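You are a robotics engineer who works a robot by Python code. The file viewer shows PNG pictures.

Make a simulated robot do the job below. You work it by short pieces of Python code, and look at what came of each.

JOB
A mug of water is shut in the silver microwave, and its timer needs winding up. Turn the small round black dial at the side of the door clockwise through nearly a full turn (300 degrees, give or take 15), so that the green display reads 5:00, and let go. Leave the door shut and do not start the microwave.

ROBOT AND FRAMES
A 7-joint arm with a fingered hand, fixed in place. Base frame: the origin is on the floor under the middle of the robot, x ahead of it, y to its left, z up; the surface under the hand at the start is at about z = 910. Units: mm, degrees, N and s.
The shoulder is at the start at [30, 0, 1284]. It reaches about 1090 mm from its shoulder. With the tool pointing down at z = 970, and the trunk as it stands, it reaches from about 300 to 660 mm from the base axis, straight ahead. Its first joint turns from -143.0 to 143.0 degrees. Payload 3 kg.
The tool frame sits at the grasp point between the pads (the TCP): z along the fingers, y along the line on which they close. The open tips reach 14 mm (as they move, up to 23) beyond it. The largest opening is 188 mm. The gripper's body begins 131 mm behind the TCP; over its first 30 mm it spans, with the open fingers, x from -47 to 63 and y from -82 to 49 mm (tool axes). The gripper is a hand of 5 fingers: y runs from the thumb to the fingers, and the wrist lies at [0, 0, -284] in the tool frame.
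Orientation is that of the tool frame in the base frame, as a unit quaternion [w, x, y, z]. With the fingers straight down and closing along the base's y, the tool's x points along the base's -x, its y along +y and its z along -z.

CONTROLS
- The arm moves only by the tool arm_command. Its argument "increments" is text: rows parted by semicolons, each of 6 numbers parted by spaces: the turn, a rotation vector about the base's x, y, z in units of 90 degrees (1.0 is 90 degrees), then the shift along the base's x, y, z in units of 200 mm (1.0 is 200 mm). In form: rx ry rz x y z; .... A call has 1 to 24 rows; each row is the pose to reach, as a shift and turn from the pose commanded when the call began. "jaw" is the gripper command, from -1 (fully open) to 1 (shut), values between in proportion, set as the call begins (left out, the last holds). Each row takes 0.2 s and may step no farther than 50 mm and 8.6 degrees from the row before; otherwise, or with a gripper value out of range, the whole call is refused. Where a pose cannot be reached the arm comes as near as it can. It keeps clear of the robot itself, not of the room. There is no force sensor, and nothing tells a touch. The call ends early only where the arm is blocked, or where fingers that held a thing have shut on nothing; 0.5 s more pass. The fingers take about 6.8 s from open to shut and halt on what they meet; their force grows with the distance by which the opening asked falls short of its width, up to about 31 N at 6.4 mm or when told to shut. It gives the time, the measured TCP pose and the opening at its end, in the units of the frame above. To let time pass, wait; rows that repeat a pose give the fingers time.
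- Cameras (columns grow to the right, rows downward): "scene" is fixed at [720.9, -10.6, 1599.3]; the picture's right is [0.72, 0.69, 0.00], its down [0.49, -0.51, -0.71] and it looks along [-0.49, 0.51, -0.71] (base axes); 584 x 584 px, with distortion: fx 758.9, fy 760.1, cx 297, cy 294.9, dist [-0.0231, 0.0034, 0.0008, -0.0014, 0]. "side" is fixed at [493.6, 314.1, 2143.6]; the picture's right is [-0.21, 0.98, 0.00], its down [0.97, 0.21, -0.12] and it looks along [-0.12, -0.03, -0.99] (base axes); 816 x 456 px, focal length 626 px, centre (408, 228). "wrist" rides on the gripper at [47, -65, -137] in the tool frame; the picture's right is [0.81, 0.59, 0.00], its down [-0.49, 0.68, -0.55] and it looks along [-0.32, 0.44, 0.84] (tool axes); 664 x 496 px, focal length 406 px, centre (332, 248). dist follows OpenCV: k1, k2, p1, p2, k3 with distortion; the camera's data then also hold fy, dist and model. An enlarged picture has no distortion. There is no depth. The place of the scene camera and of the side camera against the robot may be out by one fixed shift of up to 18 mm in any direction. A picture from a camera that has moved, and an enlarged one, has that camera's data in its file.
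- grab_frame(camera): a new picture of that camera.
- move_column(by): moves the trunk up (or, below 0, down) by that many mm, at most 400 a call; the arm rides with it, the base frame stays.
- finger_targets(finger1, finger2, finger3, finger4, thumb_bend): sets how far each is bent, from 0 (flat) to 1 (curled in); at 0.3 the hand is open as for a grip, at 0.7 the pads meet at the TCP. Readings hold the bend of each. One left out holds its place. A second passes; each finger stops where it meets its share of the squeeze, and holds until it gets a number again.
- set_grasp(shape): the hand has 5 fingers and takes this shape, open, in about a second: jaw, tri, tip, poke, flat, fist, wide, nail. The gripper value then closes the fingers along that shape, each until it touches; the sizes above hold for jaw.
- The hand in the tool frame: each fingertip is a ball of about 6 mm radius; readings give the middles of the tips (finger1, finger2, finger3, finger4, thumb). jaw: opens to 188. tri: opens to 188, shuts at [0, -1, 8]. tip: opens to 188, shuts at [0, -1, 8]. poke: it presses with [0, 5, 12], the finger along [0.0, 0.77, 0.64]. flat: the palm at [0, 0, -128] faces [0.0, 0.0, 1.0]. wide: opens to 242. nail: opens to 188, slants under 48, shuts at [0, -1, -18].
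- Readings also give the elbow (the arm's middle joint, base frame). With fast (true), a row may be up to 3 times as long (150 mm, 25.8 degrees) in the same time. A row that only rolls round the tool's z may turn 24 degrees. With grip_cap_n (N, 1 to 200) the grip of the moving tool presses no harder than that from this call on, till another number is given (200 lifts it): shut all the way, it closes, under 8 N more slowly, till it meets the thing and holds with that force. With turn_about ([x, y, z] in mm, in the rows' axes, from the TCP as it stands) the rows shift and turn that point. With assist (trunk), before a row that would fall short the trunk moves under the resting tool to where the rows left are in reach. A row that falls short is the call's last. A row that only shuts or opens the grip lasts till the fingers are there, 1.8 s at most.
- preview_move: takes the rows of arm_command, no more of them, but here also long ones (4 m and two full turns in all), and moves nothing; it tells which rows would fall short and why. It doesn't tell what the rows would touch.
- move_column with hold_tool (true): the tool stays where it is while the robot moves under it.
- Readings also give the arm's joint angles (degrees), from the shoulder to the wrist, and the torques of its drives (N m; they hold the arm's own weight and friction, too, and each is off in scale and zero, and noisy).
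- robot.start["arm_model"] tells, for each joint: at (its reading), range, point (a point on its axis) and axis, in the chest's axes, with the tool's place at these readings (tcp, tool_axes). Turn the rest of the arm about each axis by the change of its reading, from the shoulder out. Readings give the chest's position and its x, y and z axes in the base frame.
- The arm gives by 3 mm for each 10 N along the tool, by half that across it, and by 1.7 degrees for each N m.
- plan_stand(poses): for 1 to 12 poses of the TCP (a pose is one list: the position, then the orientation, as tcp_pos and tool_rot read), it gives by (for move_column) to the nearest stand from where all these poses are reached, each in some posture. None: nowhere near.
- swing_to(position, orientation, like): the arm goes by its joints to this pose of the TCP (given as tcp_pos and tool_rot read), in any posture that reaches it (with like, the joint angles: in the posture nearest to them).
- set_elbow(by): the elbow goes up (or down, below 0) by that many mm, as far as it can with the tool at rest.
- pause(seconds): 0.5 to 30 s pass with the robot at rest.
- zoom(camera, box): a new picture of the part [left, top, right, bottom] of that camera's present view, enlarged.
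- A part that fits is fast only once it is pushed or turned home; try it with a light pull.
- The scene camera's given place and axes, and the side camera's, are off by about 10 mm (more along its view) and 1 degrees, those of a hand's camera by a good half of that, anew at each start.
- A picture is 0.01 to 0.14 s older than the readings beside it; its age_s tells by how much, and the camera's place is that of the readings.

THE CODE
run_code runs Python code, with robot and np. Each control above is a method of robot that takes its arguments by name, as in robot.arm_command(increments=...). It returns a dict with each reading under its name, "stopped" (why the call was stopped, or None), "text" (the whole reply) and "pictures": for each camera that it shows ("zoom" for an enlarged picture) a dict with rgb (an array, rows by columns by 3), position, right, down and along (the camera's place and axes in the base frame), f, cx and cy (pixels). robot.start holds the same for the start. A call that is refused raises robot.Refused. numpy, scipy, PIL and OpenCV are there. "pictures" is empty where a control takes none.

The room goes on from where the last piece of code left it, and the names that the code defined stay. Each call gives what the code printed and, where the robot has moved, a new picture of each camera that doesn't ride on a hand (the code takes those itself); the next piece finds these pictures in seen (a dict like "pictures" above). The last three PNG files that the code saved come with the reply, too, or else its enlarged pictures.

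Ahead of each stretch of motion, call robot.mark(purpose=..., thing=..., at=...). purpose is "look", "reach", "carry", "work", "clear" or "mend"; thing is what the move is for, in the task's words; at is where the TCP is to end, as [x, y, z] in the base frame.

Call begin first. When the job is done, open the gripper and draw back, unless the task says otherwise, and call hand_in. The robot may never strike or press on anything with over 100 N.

Request:
begin()

```text
The code runs in /workdir/runs/start0.
time: 0.0
tcp_pos: [188.8, 335.3, 1187.5]
tool_rot: [0.001, 0.0, 1.0, 0.0]
width: 187.7
shape: jaw
bend: [0.3, 0.3, 0.3, 0.3, 0.3]
fingertips: [[94.9, -31.0, 8.4], [58.6, 80.7, 8.5], [-59.0, 80.8, 8.3], [-94.8, -30.8, 8.3], [0.1, -99.9, 8.4]]
joint angles: [-64.8, 7.6, 0.3, 29.7, -0.8, 12.7, -24.8]
joint torques: [0.07, -8.22, -0.55, -2.2, 0.08, 0.14, -0.07]
elbow: [142.7, 232.7, 1674.4]
trunk travel left (down, up): [-392.0, 98.0]
chest position: [0.2, -0.4, 1368.5]
chest axes: [[1.0, 0.0, 0.0], [0.0, 1.0, 0.0], [0.0, 0.0, 1.0]]
at 0 s; pictures: scene, side
```

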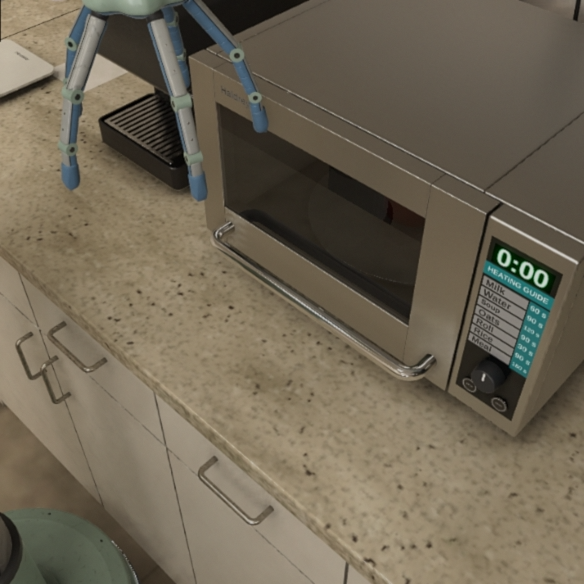

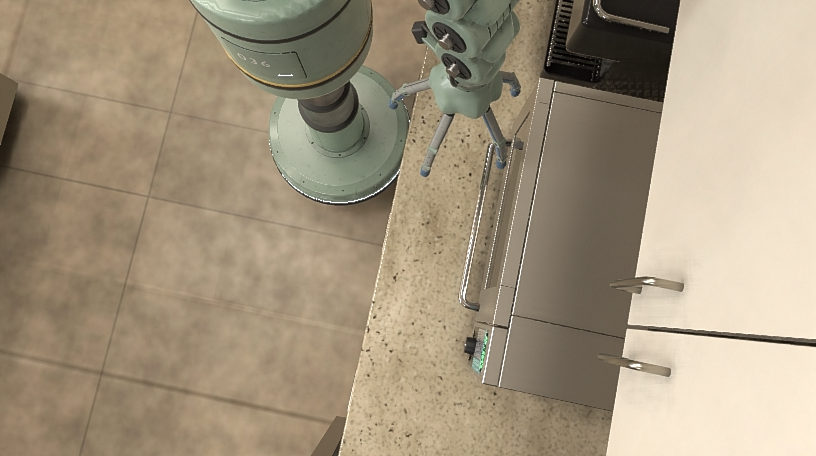

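```python
from PIL import Image
import json
s=robot.start
print(s.keys())
print(s['arm_model'])
for k,p in s['pictures'].items():
    print(k,{a:(b if a!='rgb' else b.shape) for a,b in p.items()})
z1=robot.zoom(camera='scene',box=[440,330,540,430])['pictures']['zoom']
z2=robot.zoom(camera='side',box=[430,305,520,395])['pictures']['zoom']
w=robot.grab_frame(camera='wrist')['pictures']['wrist']
for n,p in [('z1',z1),('z2',z2),('w',w)]:
    print(n,{a:(b if a!='rgb' else b.shape) for a,b in p.items()})
    Image.fromarray(p['rgb']).save(n+'.png')
```

```text
dict_keys(['stopped', 'text', 'time', 'tcp_pos', 'tool_rot', 'width', 'shape', 'bend', 'fingertips', 'joint angles', 'joint torques', 'elbow', 'trunk travel left (down, up)', 'chest position', 'chest axes', 'pictures', 'arm_model'])
{'at': [-64.79, 7.64, 0.28, 29.73, -0.79, 12.73, -24.81], 'range': [[-141.0, 141.0], [-24.0, 37.0], [-36.0, 36.0], [-17.0, 37.0], [-164.0, 164.0], [-39.0, 39.0], [-172.0, 172.0]], 'point': [[30.0, 0.0, -85.0], [40.2, 21.7, 118.5], [60.6, 64.3, 230.2], [141.9, 233.8, 308.1], [157.7, 267.8, 260.4], [188.8, 335.3, 102.3], [188.7, 335.3, 42.3]], 'axis': [[0.0, 0.0, -1.0], [-2.7142, 1.2779, 0.0], [0.7847, 1.6668, -0.7786], [-3.6124, 1.7174, 0.0356], [0.2591, 0.5614, -0.7859], [-2.7232, 1.2587, 0.0012], [-0.0002, 0.0004, -1.0]], 'slides': [False, False, False, False, False, False, False], 'tcp': [188.7, 335.4, -181.6], 'tool_axes': [[-1.0, -0.0001, 0.0002], [-0.0001, 1.0, 0.0004], [-0.0002, 0.0004, -1.0]]}
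scene {'position': array([ 720.9,  -10.6, 1599.3]), 'right': array([0.7208, 0.6932, 0.    ]), 'down': array([ 0.4897, -0.5091, -0.7078]), 'along': array([-0.4907,  0.5102, -0.7064]), 'f': 758.9, 'cx': 297.0, 'cy': 294.9, 'fy': 760.1, 'dist': array([-0.0231,  0.0034,  0.0008, -0.0014,  0.    ]), 'model': 'radial', 'age_s': 0.11, 'rgb': (584, 584, 3)}
wrist {'position': array([ 141.4,  270.1, 1326.6]), 'right': array([-8.089e-01,  5.878e-01,  4.000e-04]), 'down': array([0.4927, 0.6777, 0.5459]), 'along': array([ 0.3206,  0.4418, -0.8378]), 'f': 405.7, 'cx': 332.0, 'cy': 248.0, 'age_s': 0.02, 'rgb': (496, 664, 3)}
side {'position': array([ 493.6,  314.1, 2143.6]), 'right': array([-0.2132,  0.977 ,  0.    ]), 'down': array([ 0.9698,  0.2116, -0.1214]), 'along': array([-0.1186, -0.0259, -0.9926]), 'f': 626.4, 'cx': 408.0, 'cy': 228.0, 'age_s': 0.118, 'rgb': (456, 816, 3)}
z1 {'position': array([ 720.9,  -10.6, 1599.3]), 'right': array([0.7208, 0.6932, 0.    ]), 'down': array([ 0.4897, -0.5091, -0.7078]), 'along': array([-0.4907,  0.5102, -0.7064]), 'f': 4396.6, 'cx': -830.1, 'cy': -201.6, 'age_s': 0.11, 'rgb': (584, 584, 3)}
z2 {'position': array([ 493.6,  314.1, 2143.6]), 'right': array([-0.2132,  0.977 ,  0.    ]), 'down': array([ 0.9698,  0.2116, -0.1214]), 'along': array([-0.1186, -0.0259, -0.9926]), 'f': 3173.9, 'cx': 68.5, 'cy': -390.1, 'age_s': 0.118, 'rgb': (456, 816, 3)}
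w {'position': array([ 141.4,  270.1, 1326.6]), 'right': array([-8.089e-01,  5.878e-01,  4.000e-04]), 'down': array([0.4927, 0.6777, 0.5459]), 'along': array([ 0.3206,  0.4418, -0.8378]), 'f': 405.7, 'cx': 332.0, 'cy': 248.0, 'age_s': 0.02, 'rgb': (496, 664, 3)}
at 0 s; pictures: z1.png, z2.png, w.png
```

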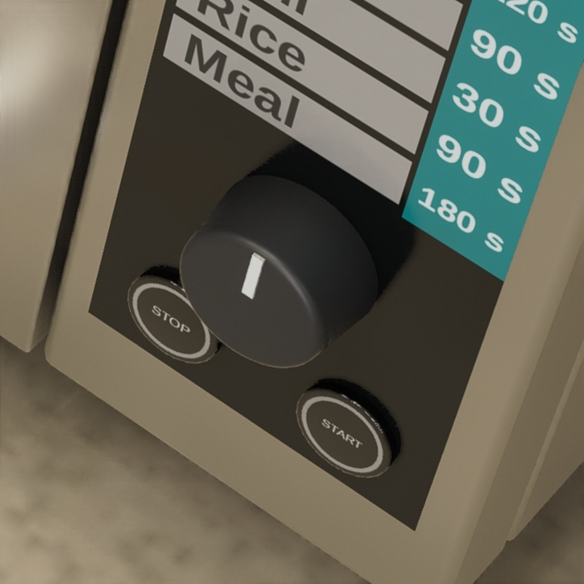

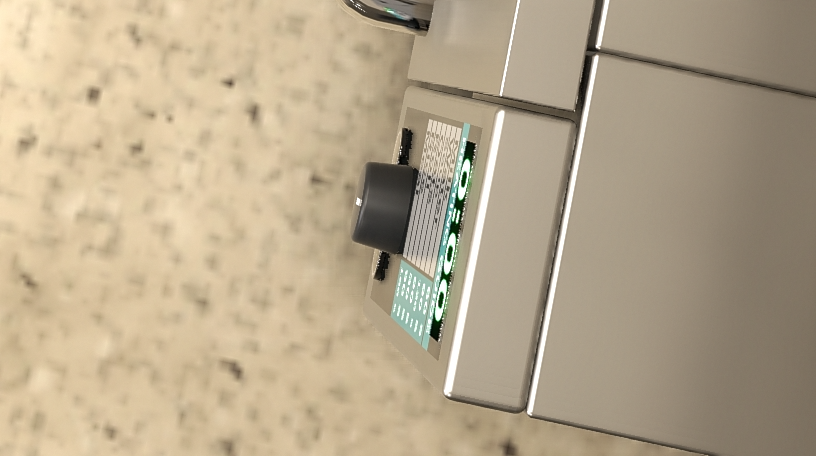

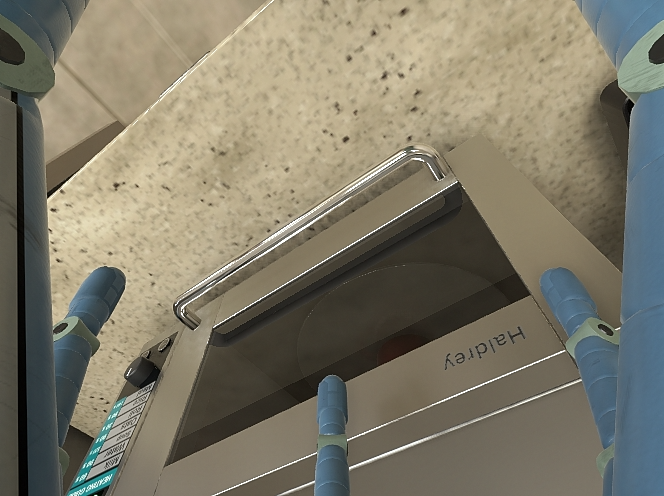

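```python
import cv2
from scipy.spatial.transform import Rotation as R
def ray(p,u,v):
    if 'dist' in p and p.get('dist') is not None:
        K=np.array([[p['f'],0,p['cx']],[0,p['fy'],p['cy']],[0,0,1]])
        x,y=cv2.undistortPoints(np.array([[[u,v]]],float),K,p['dist'])[0,0]
    else:
        x=(u-p['cx'])/p['f'];y=(v-p['cy'])/p.get('fy',p['f'])
    d=p['right']*x+p['down']*y+p['along']
    return np.array(p['position']),d/np.linalg.norm(d)
def proj(p,X):
    d=np.array(X)-p['position']
    x=d@p['right']/(d@p['along']);y=d@p['down']/(d@p['along'])
    if p.get('dist') is not None:
        k1,k2,p1,p2,k3=p['dist'];r2=x*x+y*y
        x,y=x*(1+k1*r2+k2*r2*r2)+2*p1*x*y+p2*(r2+2*x*x), y*(1+k1*r2+k2*r2*r2)+p1*(r2+2*y*y)+2*p2*x*y
    return np.array([p['f']*x+p['cx'],p.get('fy',p['f'])*y+p['cy']])
def tri(rs):
    A=np.zeros((3,3));b=np.zeros(3)
    for o,d in rs:
        M=np.eye(3)-np.outer(d,d);A+=M;b+=M@o
    X=np.linalg.solve(A,b)
    return X.round(1),[round(float(np.linalg.norm(np.cross(X-o,d))),1) for o,d in rs]
def onplane(r,ax,val):
    o,d=r;return (o+d*(val-o[ax])/d[ax]).round(1)
print('dial face',tri([ray(z1,250,298),ray(z2,356,204)]))
print('mark top',tri([ray(z1,258,255),ray(z2,360,202)]))
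print('panel br',tri([ray(z1,415,529),ray(z2,371,297)]))
print('teal bl',tri([ray(z1,402,216),ray(z2,402,260)]))
print('teal br',tri([ray(z1,503,281),ray(z2,391,316)]))
z3=robot.zoom(camera='wrist',box=[90,320,200,410])['pictures']['zoom']
z4=robot.zoom(camera='scene',box=[40,0,290,250])['pictures']['zoom']
z5=robot.zoom(camera='side',box=[350,60,570,190])['pictures']['zoom']
for n,p in [('z3',z3),('z4',z4),('z5',z5)]:
    print(n,{a:(b if a!='rgb' else b.shape) for a,b in p.items()})
def Rq(q): return R.from_quat([q[1],q[2],q[3],q[0]])
tips=Rq(s['tool_rot']).apply(s['fingertips'])+s['tcp_pos']
for n,p in [('z3',z3),('z4',z4),('z5',z5)]:
    im=p['rgb'].copy()
    for t in tips:
        u=proj(p,t);print(n,u.round(1))
        if abs(u).max()<2000: cv2.circle(im,tuple(int(round(a)) for a in u),3,(255,0,0),-1)
    Image.fromarray(im).save(n+'.png')
for t in tips: print(proj(w,t))
```

```text
dial face (array([ 540.7,  424.2, 1049.7]), [0.1, 0.1])
mark top (array([ 539.6,  424.6, 1059.3]), [0.4, 0.4])
panel br (array([ 572.7,  440.5, 1002. ]), [0.6, 0.6])
teal bl (array([ 554.4,  441.1, 1066.8]), [0.2, 0.2])
teal br (array([ 572.9,  441.1, 1066.6]), [0.5, 0.5])
z3 {'position': array([ 141.4,  270.1, 1326.6]), 'right': array([-8.089e-01,  5.878e-01,  4.000e-04]), 'down': array([0.4927, 0.6777, 0.5459]), 'along': array([ 0.3206,  0.4418, -0.8378]), 'f': 2236.0, 'cx': 1362.6, 'cy': -396.8, 'age_s': 0.02, 'rgb': (496, 664, 3)}
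z4 {'position': array([ 720.9,  -10.6, 1599.3]), 'right': array([0.7208, 0.6932, 0.    ]), 'down': array([ 0.4897, -0.5091, -0.7078]), 'along': array([-0.4907,  0.5102, -0.7064]), 'f': 1762.7, 'cx': 599.7, 'cy': 688.0, 'age_s': 0.11, 'rgb': (584, 584, 3)}
z5 {'position': array([ 493.6,  314.1, 2143.6]), 'right': array([-0.2132,  0.977 ,  0.    ]), 'down': array([ 0.9698,  0.2116, -0.1214]), 'along': array([-0.1186, -0.0259, -0.9926]), 'f': 2197.3, 'cx': 225.6, 'cy': 589.3, 'age_s': 0.118, 'rgb': (456, 816, 3)}
z3 [ 2419.9 -1859. ]
z3 [2510.  -242.7]
z3 [1359.4  318. ]
z3 [ 210.4 -238.7]
z3 [  298.5 -1859.3]
z4 [ 61.6 296.9]
z4 [314.8 230.3]
z4 [492.9 329.9]
z4 [345.9 485.1]
z4 [ 50.2 459.9]
z5 [390.9  -6.5]
z5 [615.4 118.7]
z5 [565.3 366.6]
z5 [304.8 391.1]
z5 [199.4 158.4]
[523.83031517 -17.30565772]
[540.19253512 275.9675586 ]
[331.41450063 377.69659468]
[122.94803357 276.6898073 ]
[138.93709886 -17.36122827]
at 0 s; pictures: z3.png, z4.png, z5.png
```

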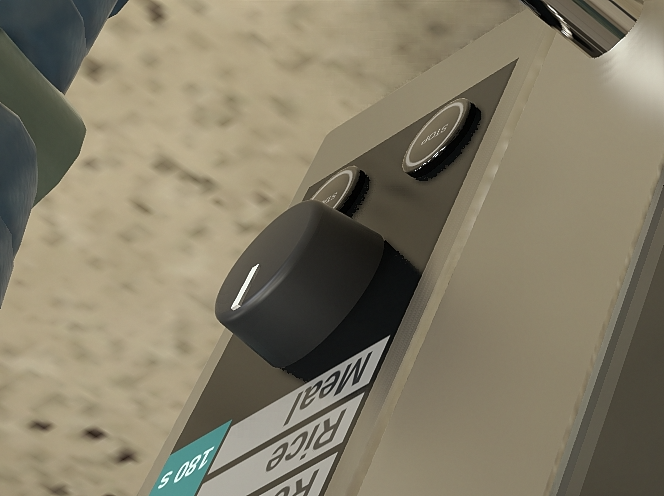

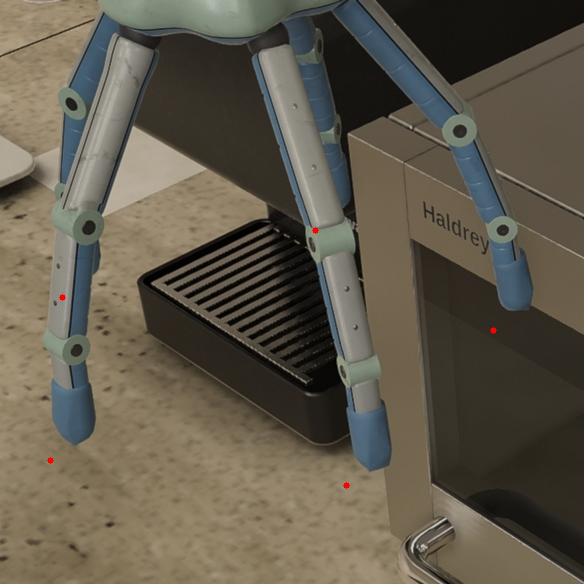

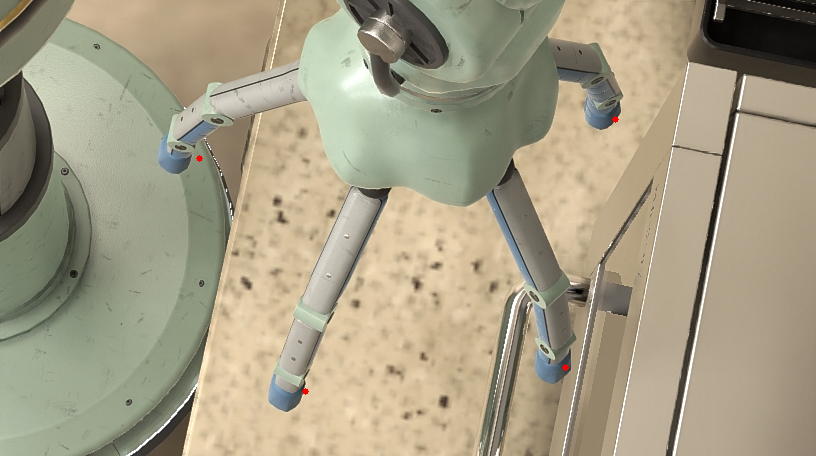

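```python
print('thumb',tri([ray(z4,74,428),ray(z5,175,159)]),tips[4])
print('f4',tri([ray(z4,372,453),ray(z5,285,396)]),tips[3])
print('f3',tri([ray(z4,516,295),ray(z5,551,369)]),tips[2])
print('mark top w/scene',tri([ray(z1,258,255),ray(z3,235,307)]))
print('mark top w/side',tri([ray(z2,360,202),ray(z3,235,307)]))
ims=[]
zt=[]
for b in ([60,240,160,340],[282,350,382,450],[510,240,610,340]):
    p=robot.zoom(camera='wrist',box=b)['pictures']['zoom'];zt.append(p)
    im=p['rgb'].copy()
    for t in tips:
        u=proj(p,t)
        d=(t-p['position'])@p['along']
        if abs(u).max()<2000:
            cv2.circle(im,tuple(int(round(a)) for a in u),3,(255,0,0),-1)
            cv2.circle(im,tuple(int(round(a)) for a in u),int(6*p['f']/d),(255,0,0),1)
    ims.append(im)
for i,im in enumerate(ims): Image.fromarray(im).save(f't{i}.png')
```

```text
thumb (array([ 204.2,  233. , 1204.6]), [7.4, 7.4]) [ 188.71680018  235.4        1179.0998168 ]
f4 (array([ 297.3,  301. , 1204.6]), [5.9, 5.9]) [ 283.61641038  304.5        1179.38961641]
f3 (array([ 260.8,  411. , 1205.2]), [5.3, 5.3]) [ 247.81648198  416.1        1179.31801648]
mark top w/scene (array([ 532.7,  434.2, 1036.5]), [7.1, 7.1])
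mark top w/side (array([ 540. ,  429.7, 1026.4]), [2.0, 2.0])
at 0 s; pictures: t0.png, t1.png, t2.png
```

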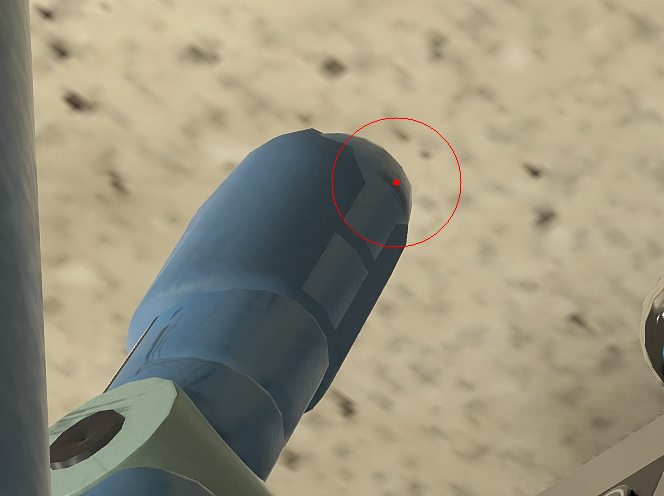

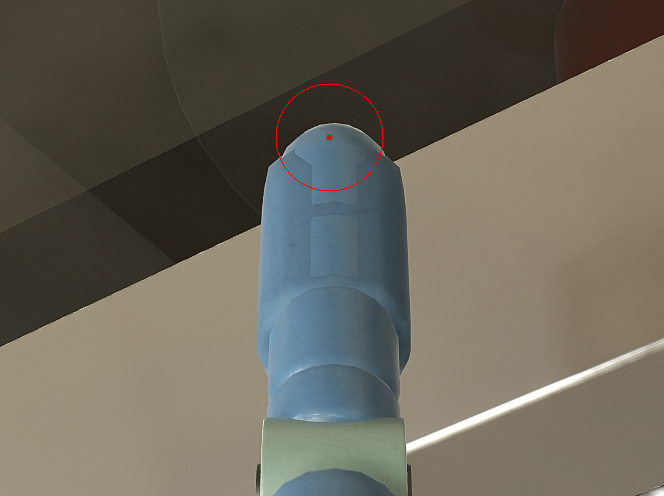

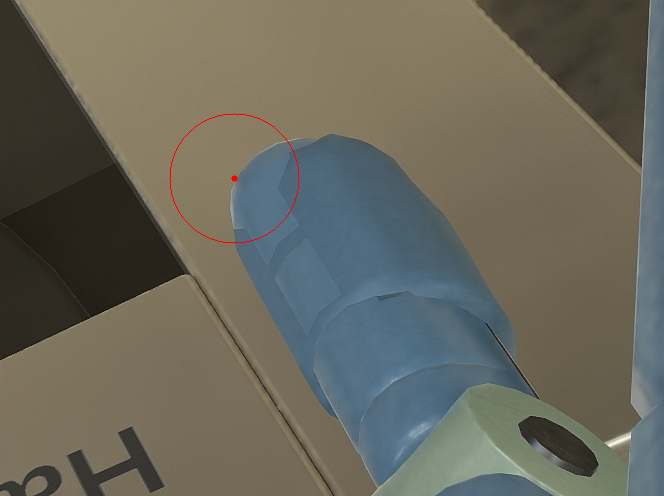

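```python
z6=robot.zoom(camera='scene',box=[370,170,584,450])['pictures']['zoom']
z7=robot.zoom(camera='side',box=[400,280,600,400])['pictures']['zoom']
z8=robot.zoom(camera='wrist',box=[50,270,330,496])['pictures']['zoom']
for n,p in [('z6',z6),('z7',z7),('z8',z8)]:
    Image.fromarray(p['rgb']).resize((p['rgb'].shape[1]*2,p['rgb'].shape[0]*2),Image.LANCZOS).save(n+'.png')
```

```text
at 0 s; pictures: z6.png, z7.png, z8.png
```

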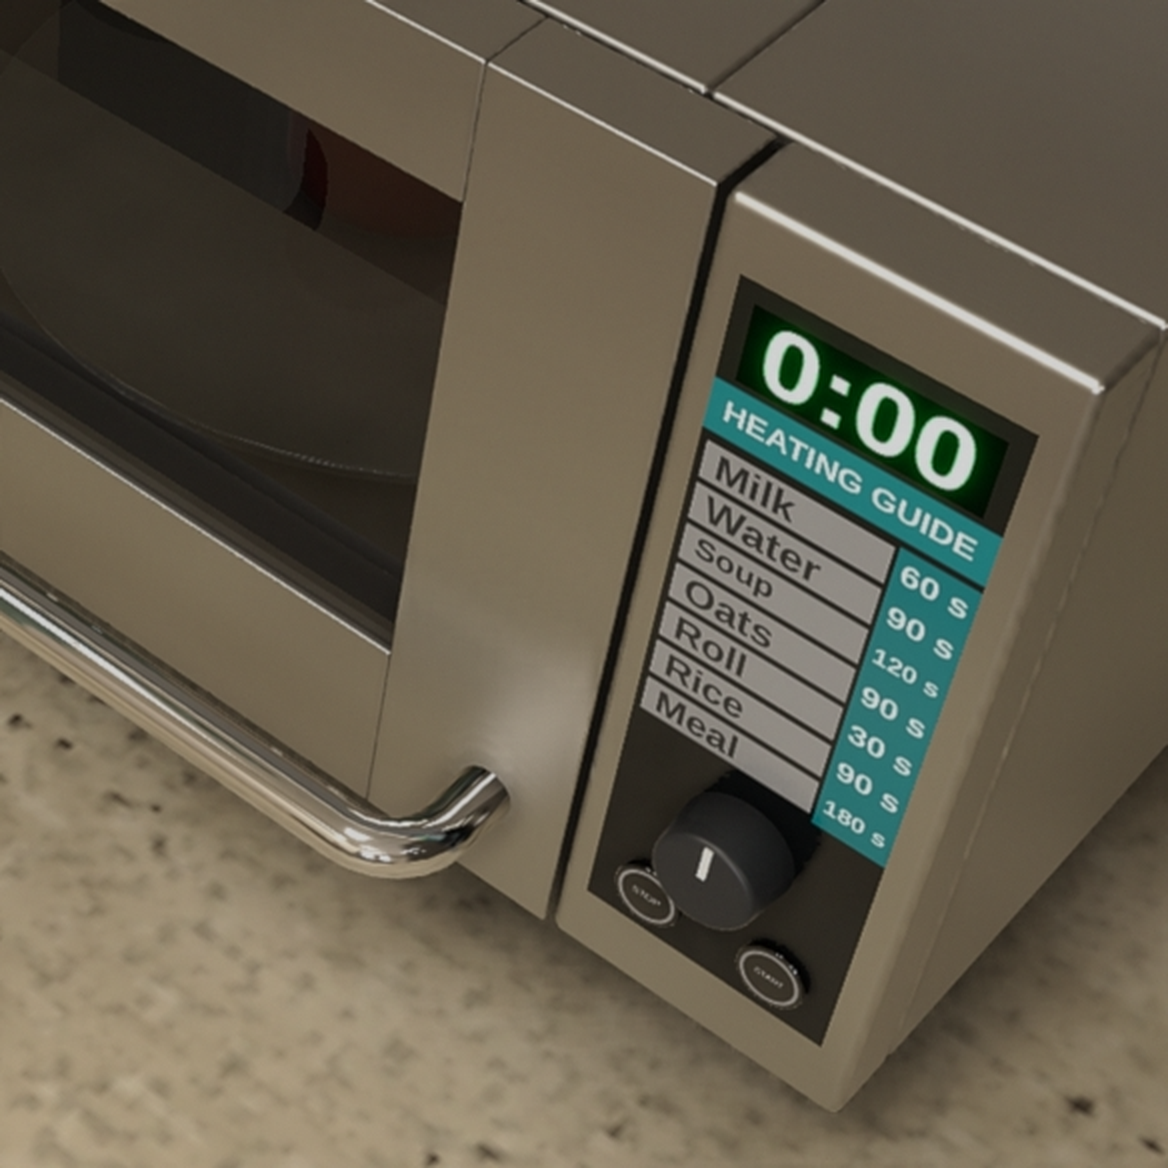

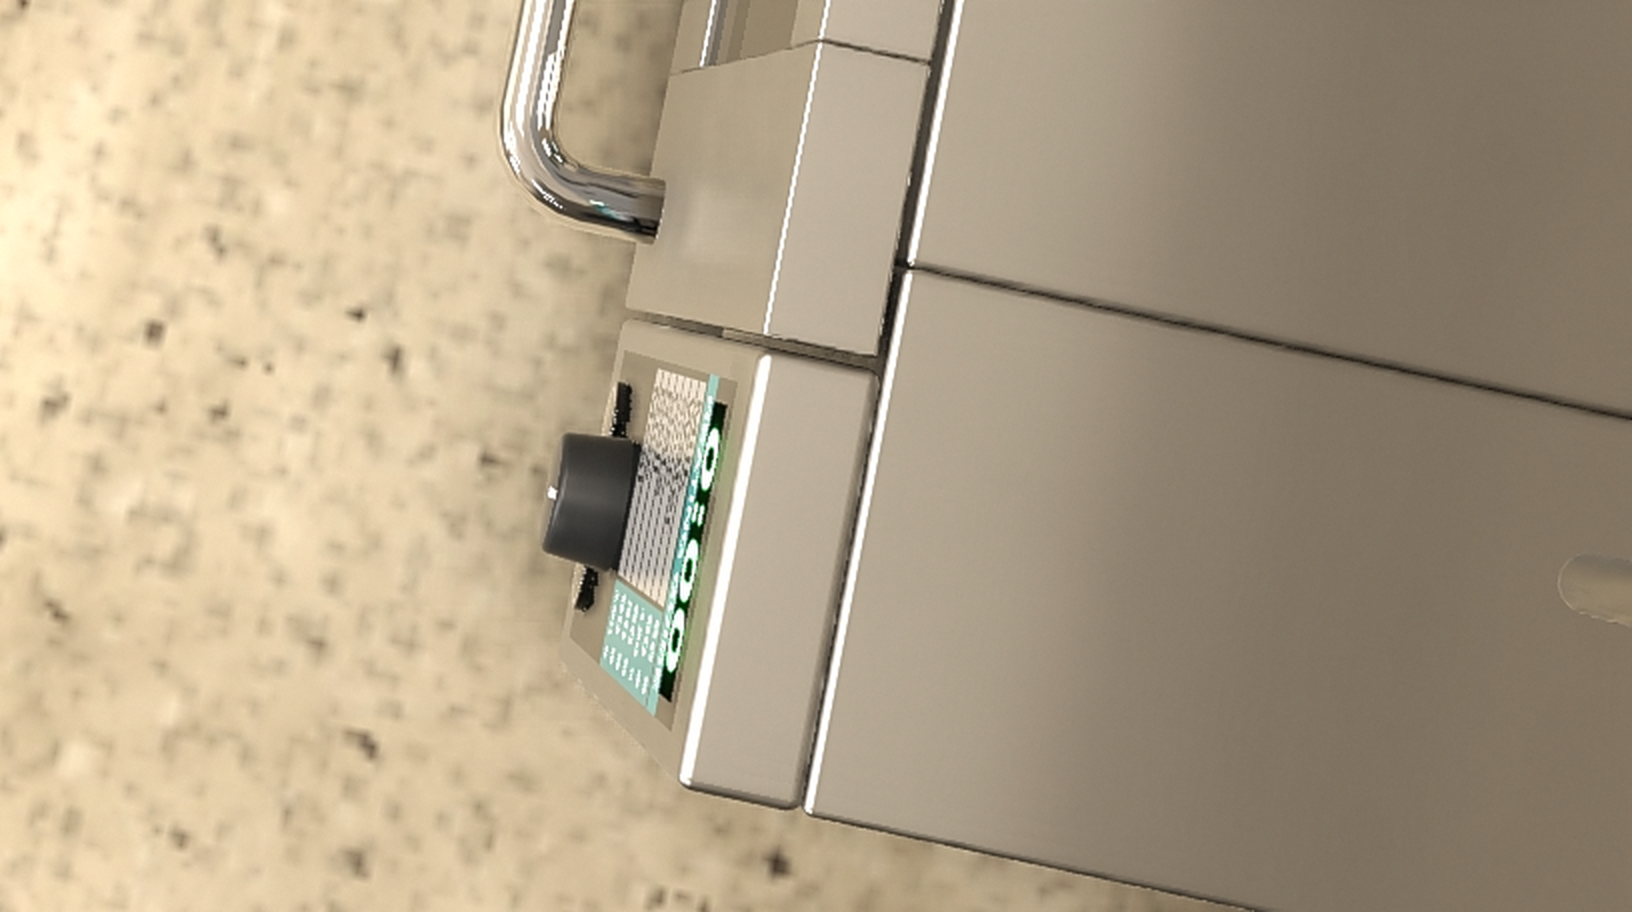

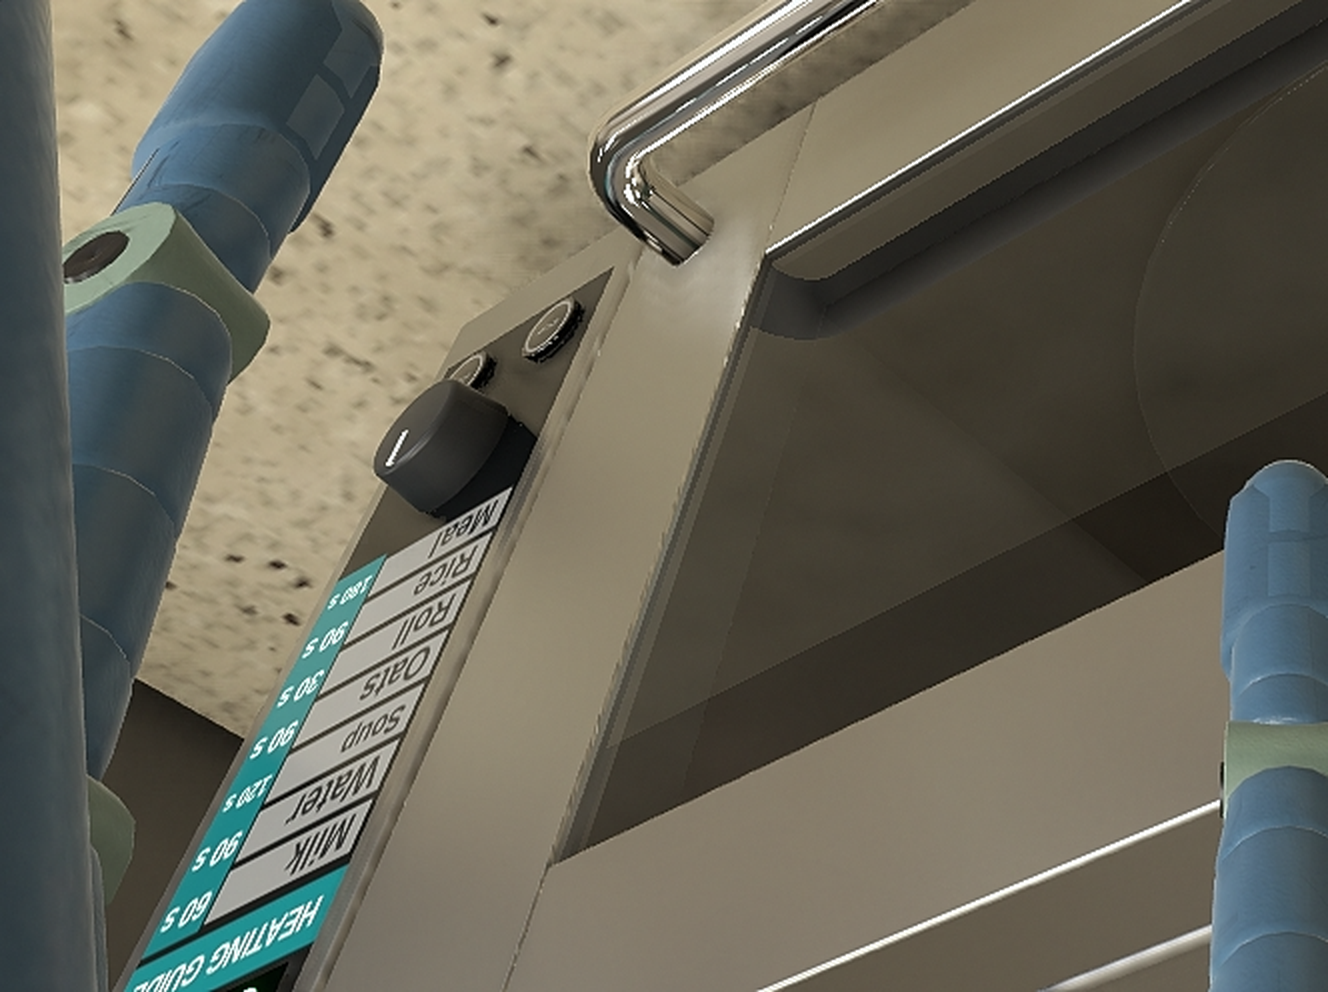

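```python
from scipy.optimize import least_squares
sc=s['pictures']['scene'];sd=s['pictures']['side']
def H(u,v): return (u/2-0.25,v/2-0.25)
obs=[] # (name, camkey, pic, uv, sigma)
def add(n,c,p,uv,sg=1.5): obs.append((n,c,p,np.array(uv,float),sg))
add('mt','sc',z1,(258,255),2);add('mt','sd',z2,(360,202),2);add('mt','w',z3,(235,307),2)
add('mb','sc',z1,(247,296),2);add('mb','w',z3,(256,265),2)
add('Pbr','sc',z1,(415,529));add('Pbr','sd',z2,(371,297))
add('Pbl','sc',z1,(89,312));add('Pbl','sd',z7,H(625,351));add('Pbl','w',z3,(518,58))
add('Ptl','sc',z6,H(740,274));add('Ptl','sd',z7,H(738,380))
add('Ptr','sc',z6,H(1039,435));add('Ptr','sd',z7,H(672,730))
add('Ptealbl','sc',z1,(402,216));add('Ptealbl','sd',z2,(402,260));add('Ptealbl','w',z3,(231,420))
add('Ptealbr','sc',z1,(503,281));add('Ptealbr','sd',z2,(391,316));add('Ptealbr','w',z3,(173,453))
add('Pmeal','sc',z1,(163,55));add('Pmeal','w',z3,(388,335));add('Pmeal','sd',z7,H(657,369))
add('Dwtr','sc',z6,H(462,203));add('Dwtr','w',z8,H(552,864));add('Dwtr','sd',z7,H(793,47))
add('Dwbr','sc',z6,H(388,653));add('Dwbr','w',z8,H(767,258));add('Dwbr','sd',z7,H(702,66))
add('Dbr','sc',z6,H(545,920));add('Dbr','sd',z7,H(626,307))
add('tr','sc',z6,H(717,185));add('tr','sd',z7,H(766,334))
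add('t2','sc',z6,H(487,63));add('t2','sd',z7,H(820,41))
add('stop','sc',z1,(171,322));add('stop','w',z3,(434,135))
add('tl','sc',z4,(349,130),2);add('tl','sd',z5,(687,64),2)
add('t3','sc',z4,(405,162),2);add('t3','sd',z5,(673,147),2)
add('Dwtl','sc',z4,(411,239),2);add('Dwtl','w',w,(531,295),1)
add('Dwbl','sc',z4,(431,484),2);add('Dwbl','w',w,(457,179),1)
add('Dbl','sc',z4,(388,533),3);add('Dbl','w',w,(477,137),1.5)
known={'th':tips[4],'f4':tips[3],'f3':tips[2],'f2':tips[1]}
add('th','sc',z4,(74,428),4);add('f4','sc',z4,(372,453),4);add('f3','sc',z4,(516,295),4)
add('th','sd',z5,(177,159),4);add('f4','sd',z5,(286,394),4);add('f3','sd',z5,(550,367),4);add('f2','sd',z5,(600,116),4)
add('f4','w',zt[0],(338,205),10);add('f3','w',zt[1],(333,184),10);add('f2','w',zt[2],(305,210),10)
def corr(p,c):
    M=np.array([p['right'],p['down'],p['along']]).T
    q=dict(p);q['position']=p['position']+M@c[:3]
    M2=M@R.from_rotvec(np.radians(c[3:])).as_matrix()
    q['right'],q['down'],q['along']=M2.T
    return q
def BA(verbose=True):
    names=sorted({o[0] for o in obs if o[0] not in known})
    X0=[tri([ray(o[2],*o[3]) for o in obs if o[0]==n])[0] for n in names]
    ck=['sc','sd','w']
    def un(x): return {k:x[6*i:6*i+6] for i,k in enumerate(ck)},x[18:21],x[21:24],{**known,**{n:x[24+3*i:27+3*i] for i,n in enumerate(names)}}
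    def res(x):
        C,sh,pl,P=un(x);r=[]
        for n,c,p,uv,sg in obs: r+=list((proj(corr(p,C[c]),P[n])-uv)/sg)
        for k,p in (('sc',sc),('sd',sd)):
            M=np.array([p['right'],p['down'],p['along']])
            r+=list((C[k][:3]-M@sh)/[6,6,12])+list(C[k][3:]/0.7)
        r+=list(sh/9)+list(C['w'][:3]/[4,4,7])+list(C['w'][3:]/0.4)
        for n in names:
            if n[0] in 'PD': r.append((P[n][1]-(pl[0]+(pl[2] if n[0]=='D' else 0)+np.radians(pl[1])*(P[n][0]-533)))/0.4)
        r.append((pl[2]-0.5)/0.7)
        for a,b in (('Pbl','Pbr'),('Ptl','Ptr'),('tl','tr'),('t2','t3'),('Dwtl','Dwtr'),('Dwbl','Dwbr'),('Dbl','Dbr')): r.append((P[a][2]-P[b][2])/0.4)
        for a,b in (('Pbl','Ptl'),('Pbr','Ptr'),('tl','Dbl'),('tr','Dbr'),('Dwtl','Dwbl'),('Dwtr','Dwbr')): r.append((P[a][0]-P[b][0])/0.4)
        return np.array(r)
    o=least_squares(res,np.r_[np.zeros(21),445,0,0,np.ravel(X0)],loss='soft_l1',f_scale=2)
    C,sh,pl,P=un(o.x)
    sdv=np.sqrt(np.diag(np.linalg.inv(o.jac.T@o.jac)));_,_,spl,sP=un(sdv)
    if verbose:
        print('cost',o.cost,{k:v.round(2) for k,v in C.items()},sh.round(1),pl.round(2),spl.round(2))
        for n in names: print(n,P[n].round(1),sP[n].round(1))
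        print([(o_[0],o_[1],(proj(corr(o_[2],C[o_[1]]),P[o_[0]])-o_[3]).round(1).tolist()) for o_ in obs if np.abs(proj(corr(o_[2],C[o_[1]]),P[o_[0]])-o_[3]).max()>1.5*o_[4]])
    return C,pl,P
C,pl,P=BA()
```

```text
cost 16.164462319806436 {'sc': array([-10.44,   2.74,  -4.79,  -0.88,   0.1 ,  -0.09]), 'sd': array([ 3.93,  0.66, 18.7 ,  0.24,  0.27,  0.41]), 'w': array([-0.93, -1.22, 10.67,  0.07,  0.08, -0.26])} [-3.1 -1.4 -4.7] [4.4894e+02 1.8000e-01 9.6000e-01] [1.49 0.26 0.47]
Dbl [102.7 448.6 940.2] [1.3 1.4 2.7]
Dbr [488.5 449.7 940.1] [1.8 1.4 2.7]
Dwbl [140.4 448.5 997.9] [0.9 1.3 2.1]
Dwbr [429.7 449.8 998.1] [1.4 1.2 2. ]
Dwtl [ 140.3  448.8 1148.1] [0.8 1.2 1.2]
Dwtr [ 429.8  449.6 1148.1] [1.4 1.2 1.2]
Pbl [498.7 448.9 962.2] [1.8 1.4 2.3]
Pbr [567.6 449.2 962.3] [2.2 1.6 2.3]
Pmeal [ 500.6  448.6 1035.2] [1.8 1.4 1.8]
Ptealbl [ 548.5  448.9 1033.1] [2.  1.6 1.9]
Ptealbr [ 567.6  449.2 1032.4] [2.1 1.6 2. ]
Ptl [ 498.6  448.7 1169.8] [1.8 1.4 1.3]
Ptr [ 567.6  449.  1169.8] [2.2 1.6 1.3]
mb [ 533.3  432.4 1013.3] [2.  1.5 2. ]
mt [ 533.1  432.5 1023.9] [2.  1.5 1.9]
stop [515.5 446.5 976.9] [1.9 1.5 2.2]
t2 [ 430.4  449.4 1187.3] [1.5 1.3 1.4]
t3 [ 140.9  449.6 1187.4] [1.3 1.3 1.4]
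tl [ 102.6  448.8 1188.2] [1.3 1.4 1.4]
tr [ 488.6  449.4 1188. ] [1.7 1.5 1.4]
[('Dwbl', 'w', [0.6, 1.8]), ('Dbl', 'w', [1.2, -3.0])]
at 0 s; pictures: none, as the robot has not moved
```

```python
Z1=corr(z1,C['sc']);Z2=corr(z2,C['sd']);Z3=corr(z3,C['w'])
def circ(c,r,y,n=90):
    a=np.linspace(0,2*np.pi,n);return np.c_[c[0]+r*np.cos(a),np.full(n,y),c[1]+r*np.sin(a)]
def draw(p,ptsl):
    im=p['rgb'].copy()
    for pts in ptsl:
        for X in pts:
            u=proj(p,X)
            if abs(u).max()<3000: cv2.circle(im,tuple(int(round(a)) for a in u),1,(255,0,0),-1)
    return im
cs=[circ((533.3,1011.5),14.3,434),circ((533.3,1011.5),15.5,449)]
a=draw(Z1,cs);b=draw(Z3,cs);c=draw(Z2,cs)
Image.fromarray(np.hstack([a[60:516,60:500],b[20:476,150:550],c[:,250:550]])).save('a.png')
# counter height by plane warp
SC=corr(sc,C['sc']);SD=corr(sd,C['sd']);W=corr(w,C['w'])
def warp(p,z,xr,yr):
    xs,ys=np.meshgrid(np.arange(*xr,1.),np.arange(*yr,1.))
    X=np.stack([xs,ys,np.full_like(xs,z)],-1)
    u=proj(p,X).astype(np.float32)
    g=cv2.remap(cv2.cvtColor(p['rgb'],cv2.COLOR_RGB2GRAY).astype(np.float32),u[0],u[1],cv2.INTER_LINEAR)
    return cv2.GaussianBlur(g,(0,0),1.2)-cv2.GaussianBlur(g,(0,0),6)
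for A,B in ((SC,SD),(SC,W),(SD,W)):
    zs=np.arange(890,945,1.);cc=[np.corrcoef(warp(A,z,(330,500),(270,360)).ravel(),warp(B,z,(330,500),(270,360)).ravel())[0,1] for z in zs]
    print(zs[np.argmax(cc)],max(cc))
print('counter edge',onplane(ray(SD,384,245),2,918),onplane(ray(SD,348,415),2,918))
Z6=corr(z6,C['sc']);Z7=corr(z7,C['sd']);Z8=corr(z8,C['w'])
print('handle root',onplane(ray(Z6,*H(488,790)),1,449.5))
for uv in [(655,243),(570,228),(520,185),(498,130)]: print(onplane(ray(Z7,*H(*uv)),2,972))
print(proj(SD,W['position']),W['position'])
z9=robot.zoom(camera='side',box=[370,0,550,100])['pictures']['zoom']
Image.fromarray(draw(corr(z9,C['sd']),[[W['position'],w['position']]])).save('b.png')
```

```text
915.0 0.90859086485895
914.0 0.9158078528604351
914.0 0.9907873033569115
counter edge [382.9 252.  918. ] [709.1 253.3 918. ]
handle root [465.1 449.5 973.3]
[472.  449.9 972. ]
[472.7 429.2 972. ]
[465.1 415.5 972. ]
[453.3 407.7 972. ]
[426.49623182  47.40111326] [ 144.97719867  273.44049503 1316.99615788]
at 0 s; pictures: a.png, b.png
```

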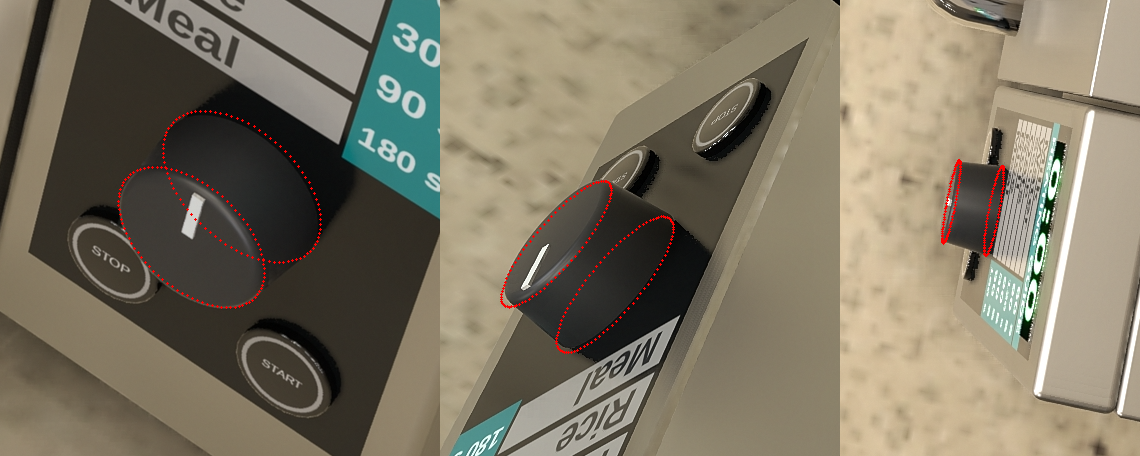

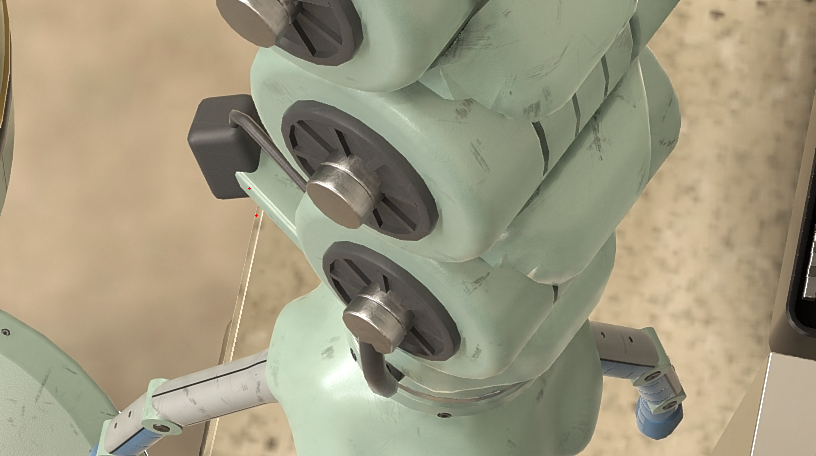

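```python
z10=robot.zoom(camera='side',box=[370,0,500,76])['pictures']['zoom'];Z10=corr(z10,C['sd'])
import itertools
def boxpts(p,a,b,d0,d1):
    return np.array([p['position']+p['right']*i*a+p['down']*j*b-p['along']*d for i in(-1,1) for j in(-1,1) for d in(d0,d1)])
def drawbox(im,P_,pts,k=1,off=(0,0),col=(255,0,0)):
    u=[(proj(P_,X)-off)*k for X in pts]
    for i in range(8):
        for j in range(i):
            if bin(i^j).count('1')==1: cv2.line(im,tuple(int(a) for a in u[i]),tuple(int(a) for a in u[j]),col,1)
outs=[]
for prm in [(11,11,3,23),(12,10,4,24),(13,9,4,24)]:
    im=cv2.resize(z10['rgb'][80:300,220:400],None,fx=3,fy=3,interpolation=cv2.INTER_CUBIC)
    im=(255*(im/255.)**0.6).astype(np.uint8)
    drawbox(im,Z10,boxpts(w,*prm),3,np.array([220,80]));outs.append(im)
Image.fromarray(np.hstack(outs)).save('a.png')
am=s['arm_model']
def FK(q,chest=np.array(s['chest position']),full=False):
    T=np.eye(4);pts=[]
    for i in range(7):
        ax=np.array(am['axis'][i]);p=np.array(am['point'][i])
        pts.append(T[:3,:3]@p+T[:3,3]+chest)
        Rm=R.from_rotvec(ax*np.radians(q[i]-am['at'][i])).as_matrix()
        A=np.eye(4);A[:3,:3]=Rm;A[:3,3]=p-Rm@p;T=T@A
    pos=T[:3,:3]@np.array(am['tcp'])+T[:3,3]+chest
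    Rt=T[:3,:3]@np.array(am['tool_axes']).T
    return (pos,Rt,np.array(pts)) if full else (pos,Rt)
camdir=np.array([0.5878,-0.809,0])
def Rtool(phi,tilt=0):
    # phi: clock angle of hand camera (0 top, + clockwise seen from the front); tilt brings the camera nearer to the dial's axis
    R0=R.from_matrix(np.array([[1,0,0],[0,0,-1],[0,1,0]]).T)
    R0=R.from_rotvec([0,np.radians(-36),0])*R0
    return R.from_rotvec([0,np.radians(phi),0])*R.from_rotvec([np.radians(-tilt),0,0])*R0
print(Rtool(0).apply(camdir),Rtool(90).apply(camdir),Rtool(0,5).apply([47,-65,-137]))
rg=np.array(am['range'])
def IK(pos,Rt,q0,wt=0.02):
    f=lambda q:np.r_[FK(q)[0]-pos,300*(R.from_matrix(FK(q)[1])*Rt.inv()).as_rotvec(),wt*(q-q0)*[1,3,2,4,1,3,1]]
    o=least_squares(f,np.clip(q0,rg[:,0]+.1,rg[:,1]-.1),bounds=(rg[:,0],rg[:,1]));return o.x,np.abs(o.fun[:6]).max()
for q0 in ([-20,15,0,25,100,25,0],[-20,15,0,25,-100,25,0],[-20,15,0,25,80,-25,0],[-20,15,0,25,-80,-25,0]):
    for phi in (-150,0,150):
        q,e=IK(np.array([533,430,1011.]),Rtool(phi),np.array(q0,float)+[0,0,0,0,0,0,phi]);print(phi,q.round(1),round(e,2))
```

```text
[2.1920189e-05 0.0000000e+00 9.9999492e-01] [ 9.9999492e-01  0.0000000e+00 -2.1920189e-05] [  -0.18224266 -129.4877362    91.84711733]
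-150 [ -19.1   35.     3.2    7.5  100.6   22.6 -141.7] 61.46
0 [-19.1  35.    3.2   7.5 100.6  22.6   8.3] 61.47
150 [-19.1  35.    3.2   7.5 100.6  22.6 158.3] 61.47
-150 [  -9.7   24.9  -36.    24.3 -164.    25.  -172. ] 149.61
0 [  -8.    25.5  -36.    23.4 -164.    24.2  -26.8] 152.59
150 [  -8.    25.5  -36.    23.4 -164.    24.2  123.2] 152.6
-150 [ -19.1   35.     3.2    7.5  100.6   22.6 -141.7] 61.45
0 [-19.1  35.    3.2   7.5 100.6  22.6   8.3] 61.46
150 [-19.1  35.    3.2   7.5 100.6  22.6 158.3] 61.47
-150 [-19.1  35.   -3.    6.5 -74.5 -18.7  40.3] 61.4
0 [-16.4  33.2  -5.6  10.4 -62.6 -19.2 172. ] 70.22
150 [-19.1  35.    3.2   7.5 100.6  22.6 158.3] 61.46
at 0 s; pictures: a.png
```

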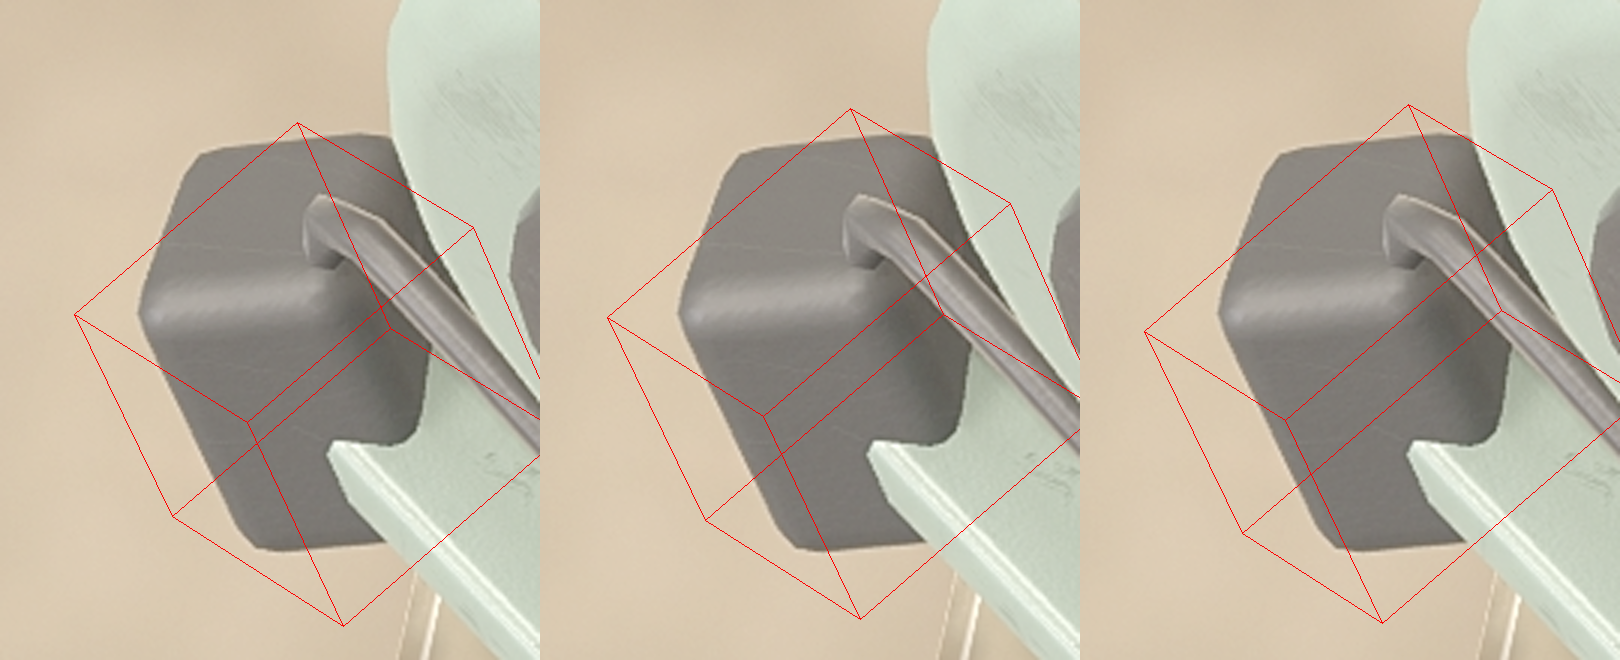

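```python
def Q(Rt):
    q=Rt.as_quat();return [float(q[3]),float(q[0]),float(q[1]),float(q[2])]
G=np.array([533.3,430.5,1011.5])
for tilt in (0,4):
    poses=[list(map(float,G))+Q(Rtool(ph,tilt)) for ph in (-150,-90,-30,30,90,150)]+[[533.3,380,1015]+Q(Rtool(-150,tilt))]
    print(robot.plan_stand(poses=poses)['text'])
def rowstr(p0,R0,poses):
    return '; '.join(' '.join(f'{a:.5f}' for a in np.r_[np.degrees((Rt*R0.inv()).as_rotvec())/90,(np.array(p)-p0)/200]) for p,Rt in poses)
p0=np.array(s['tcp_pos']);R0=Rq(s['tool_rot'])
for ph in (-150,0,150):
    print(ph,np.degrees((Rtool(ph)*R0.inv()).as_rotvec()).round(0))
    print(robot.preview_move(increments=rowstr(p0,R0,[(G,Rtool(ph))]))['text'])
def IK(pos,Rt,q0,dz=0,wt=0.02):
    ch=np.array(s['chest position'])+[0,0,dz]
    def f(q):
        a,b=FK(q,ch);return np.r_[a-pos,300*(R.from_matrix(b)*Rt.inv()).as_rotvec(),wt*(q-q0)*[1,3,2,4,1,3,1]]
    o=least_squares(f,np.clip(q0,rg[:,0]+.1,rg[:,1]-.1),bounds=(rg[:,0],rg[:,1]));return o.x,np.abs(o.fun[:6]).max()
for dz in (-300,-340,-390):
  for q0,phi in (([-20,25,0,15,100,25,0],0),([-20,25,0,15,-80,-25,0],180)):
    q,e=IK(G,Rtool(phi),np.array(q0,float),dz);print(dz,phi,q.round(1),round(e,2))
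```

```text
by: -100.0
by: -100.0
-150 [90. -5.  5.]
would fall short: row 1 (row 1: joint 2 at its end (1 is at the shoulder); short by 29.0 mm and 7.0 degrees; the last pose is in reach with the trunk moved by -100.0 mm; with assist the robot looks for a place from which the rows are in reach)
fingertips at the last pose, as now bent (base frame): [[442.0, 438.0, 971.0], [466.0, 438.0, 1086.0], [583.0, 439.0, 1098.0], [631.0, 439.0, 990.0], [544.0, 439.0, 912.0]]
0 [  35.  107. -107.]
would fall short: row 1 (row 1: joint 2 at its end (1 is at the shoulder); short by 90.0 mm and 35.0 degrees; the last pose is in reach with the trunk moved by -100.0 mm; with assist the robot looks for a place from which the rows are in reach)
fingertips at the last pose, as now bent (base frame): [[592.0, 438.0, 1092.0], [629.0, 438.0, 981.0], [533.0, 439.0, 911.0], [438.0, 439.0, 981.0], [474.0, 439.0, 1092.0]]
150 [ 79. -51.  51.]
would fall short: row 1 (row 1: joint 4 at its end (1 is at the shoulder); short by 253.0 mm and 69.0 degrees; the last pose is in reach with the trunk moved by -100.0 mm; with assist the robot looks for a place from which the rows are in reach)
fingertips at the last pose, as now bent (base frame): [[523.0, 438.0, 912.0], [435.0, 438.0, 990.0], [483.0, 439.0, 1098.0], [600.0, 439.0, 1086.0], [625.0, 439.0, 971.0]]
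-300 0 [-13.8  24.9   1.5  11.1  94.7  26.7  24.5] 0.02
-300 180 [-19.   24.8  -1.3  10.5 -79.4 -23.7  25.8] 0.02
-340 0 [-12.6  21.5   0.5  14.5  96.   26.7  20.8] 0.0
-340 180 [-20.3  21.5  -0.2  13.8 -79.2 -24.1  22.6] 0.0
-390 0 [-12.3  18.5   0.3  16.6  96.   26.6  21.6] 0.0
-390 180 [-20.5  18.5  -0.   15.9 -79.6 -24.   23.3] 0.0
at 0 s; pictures: scene, side
```

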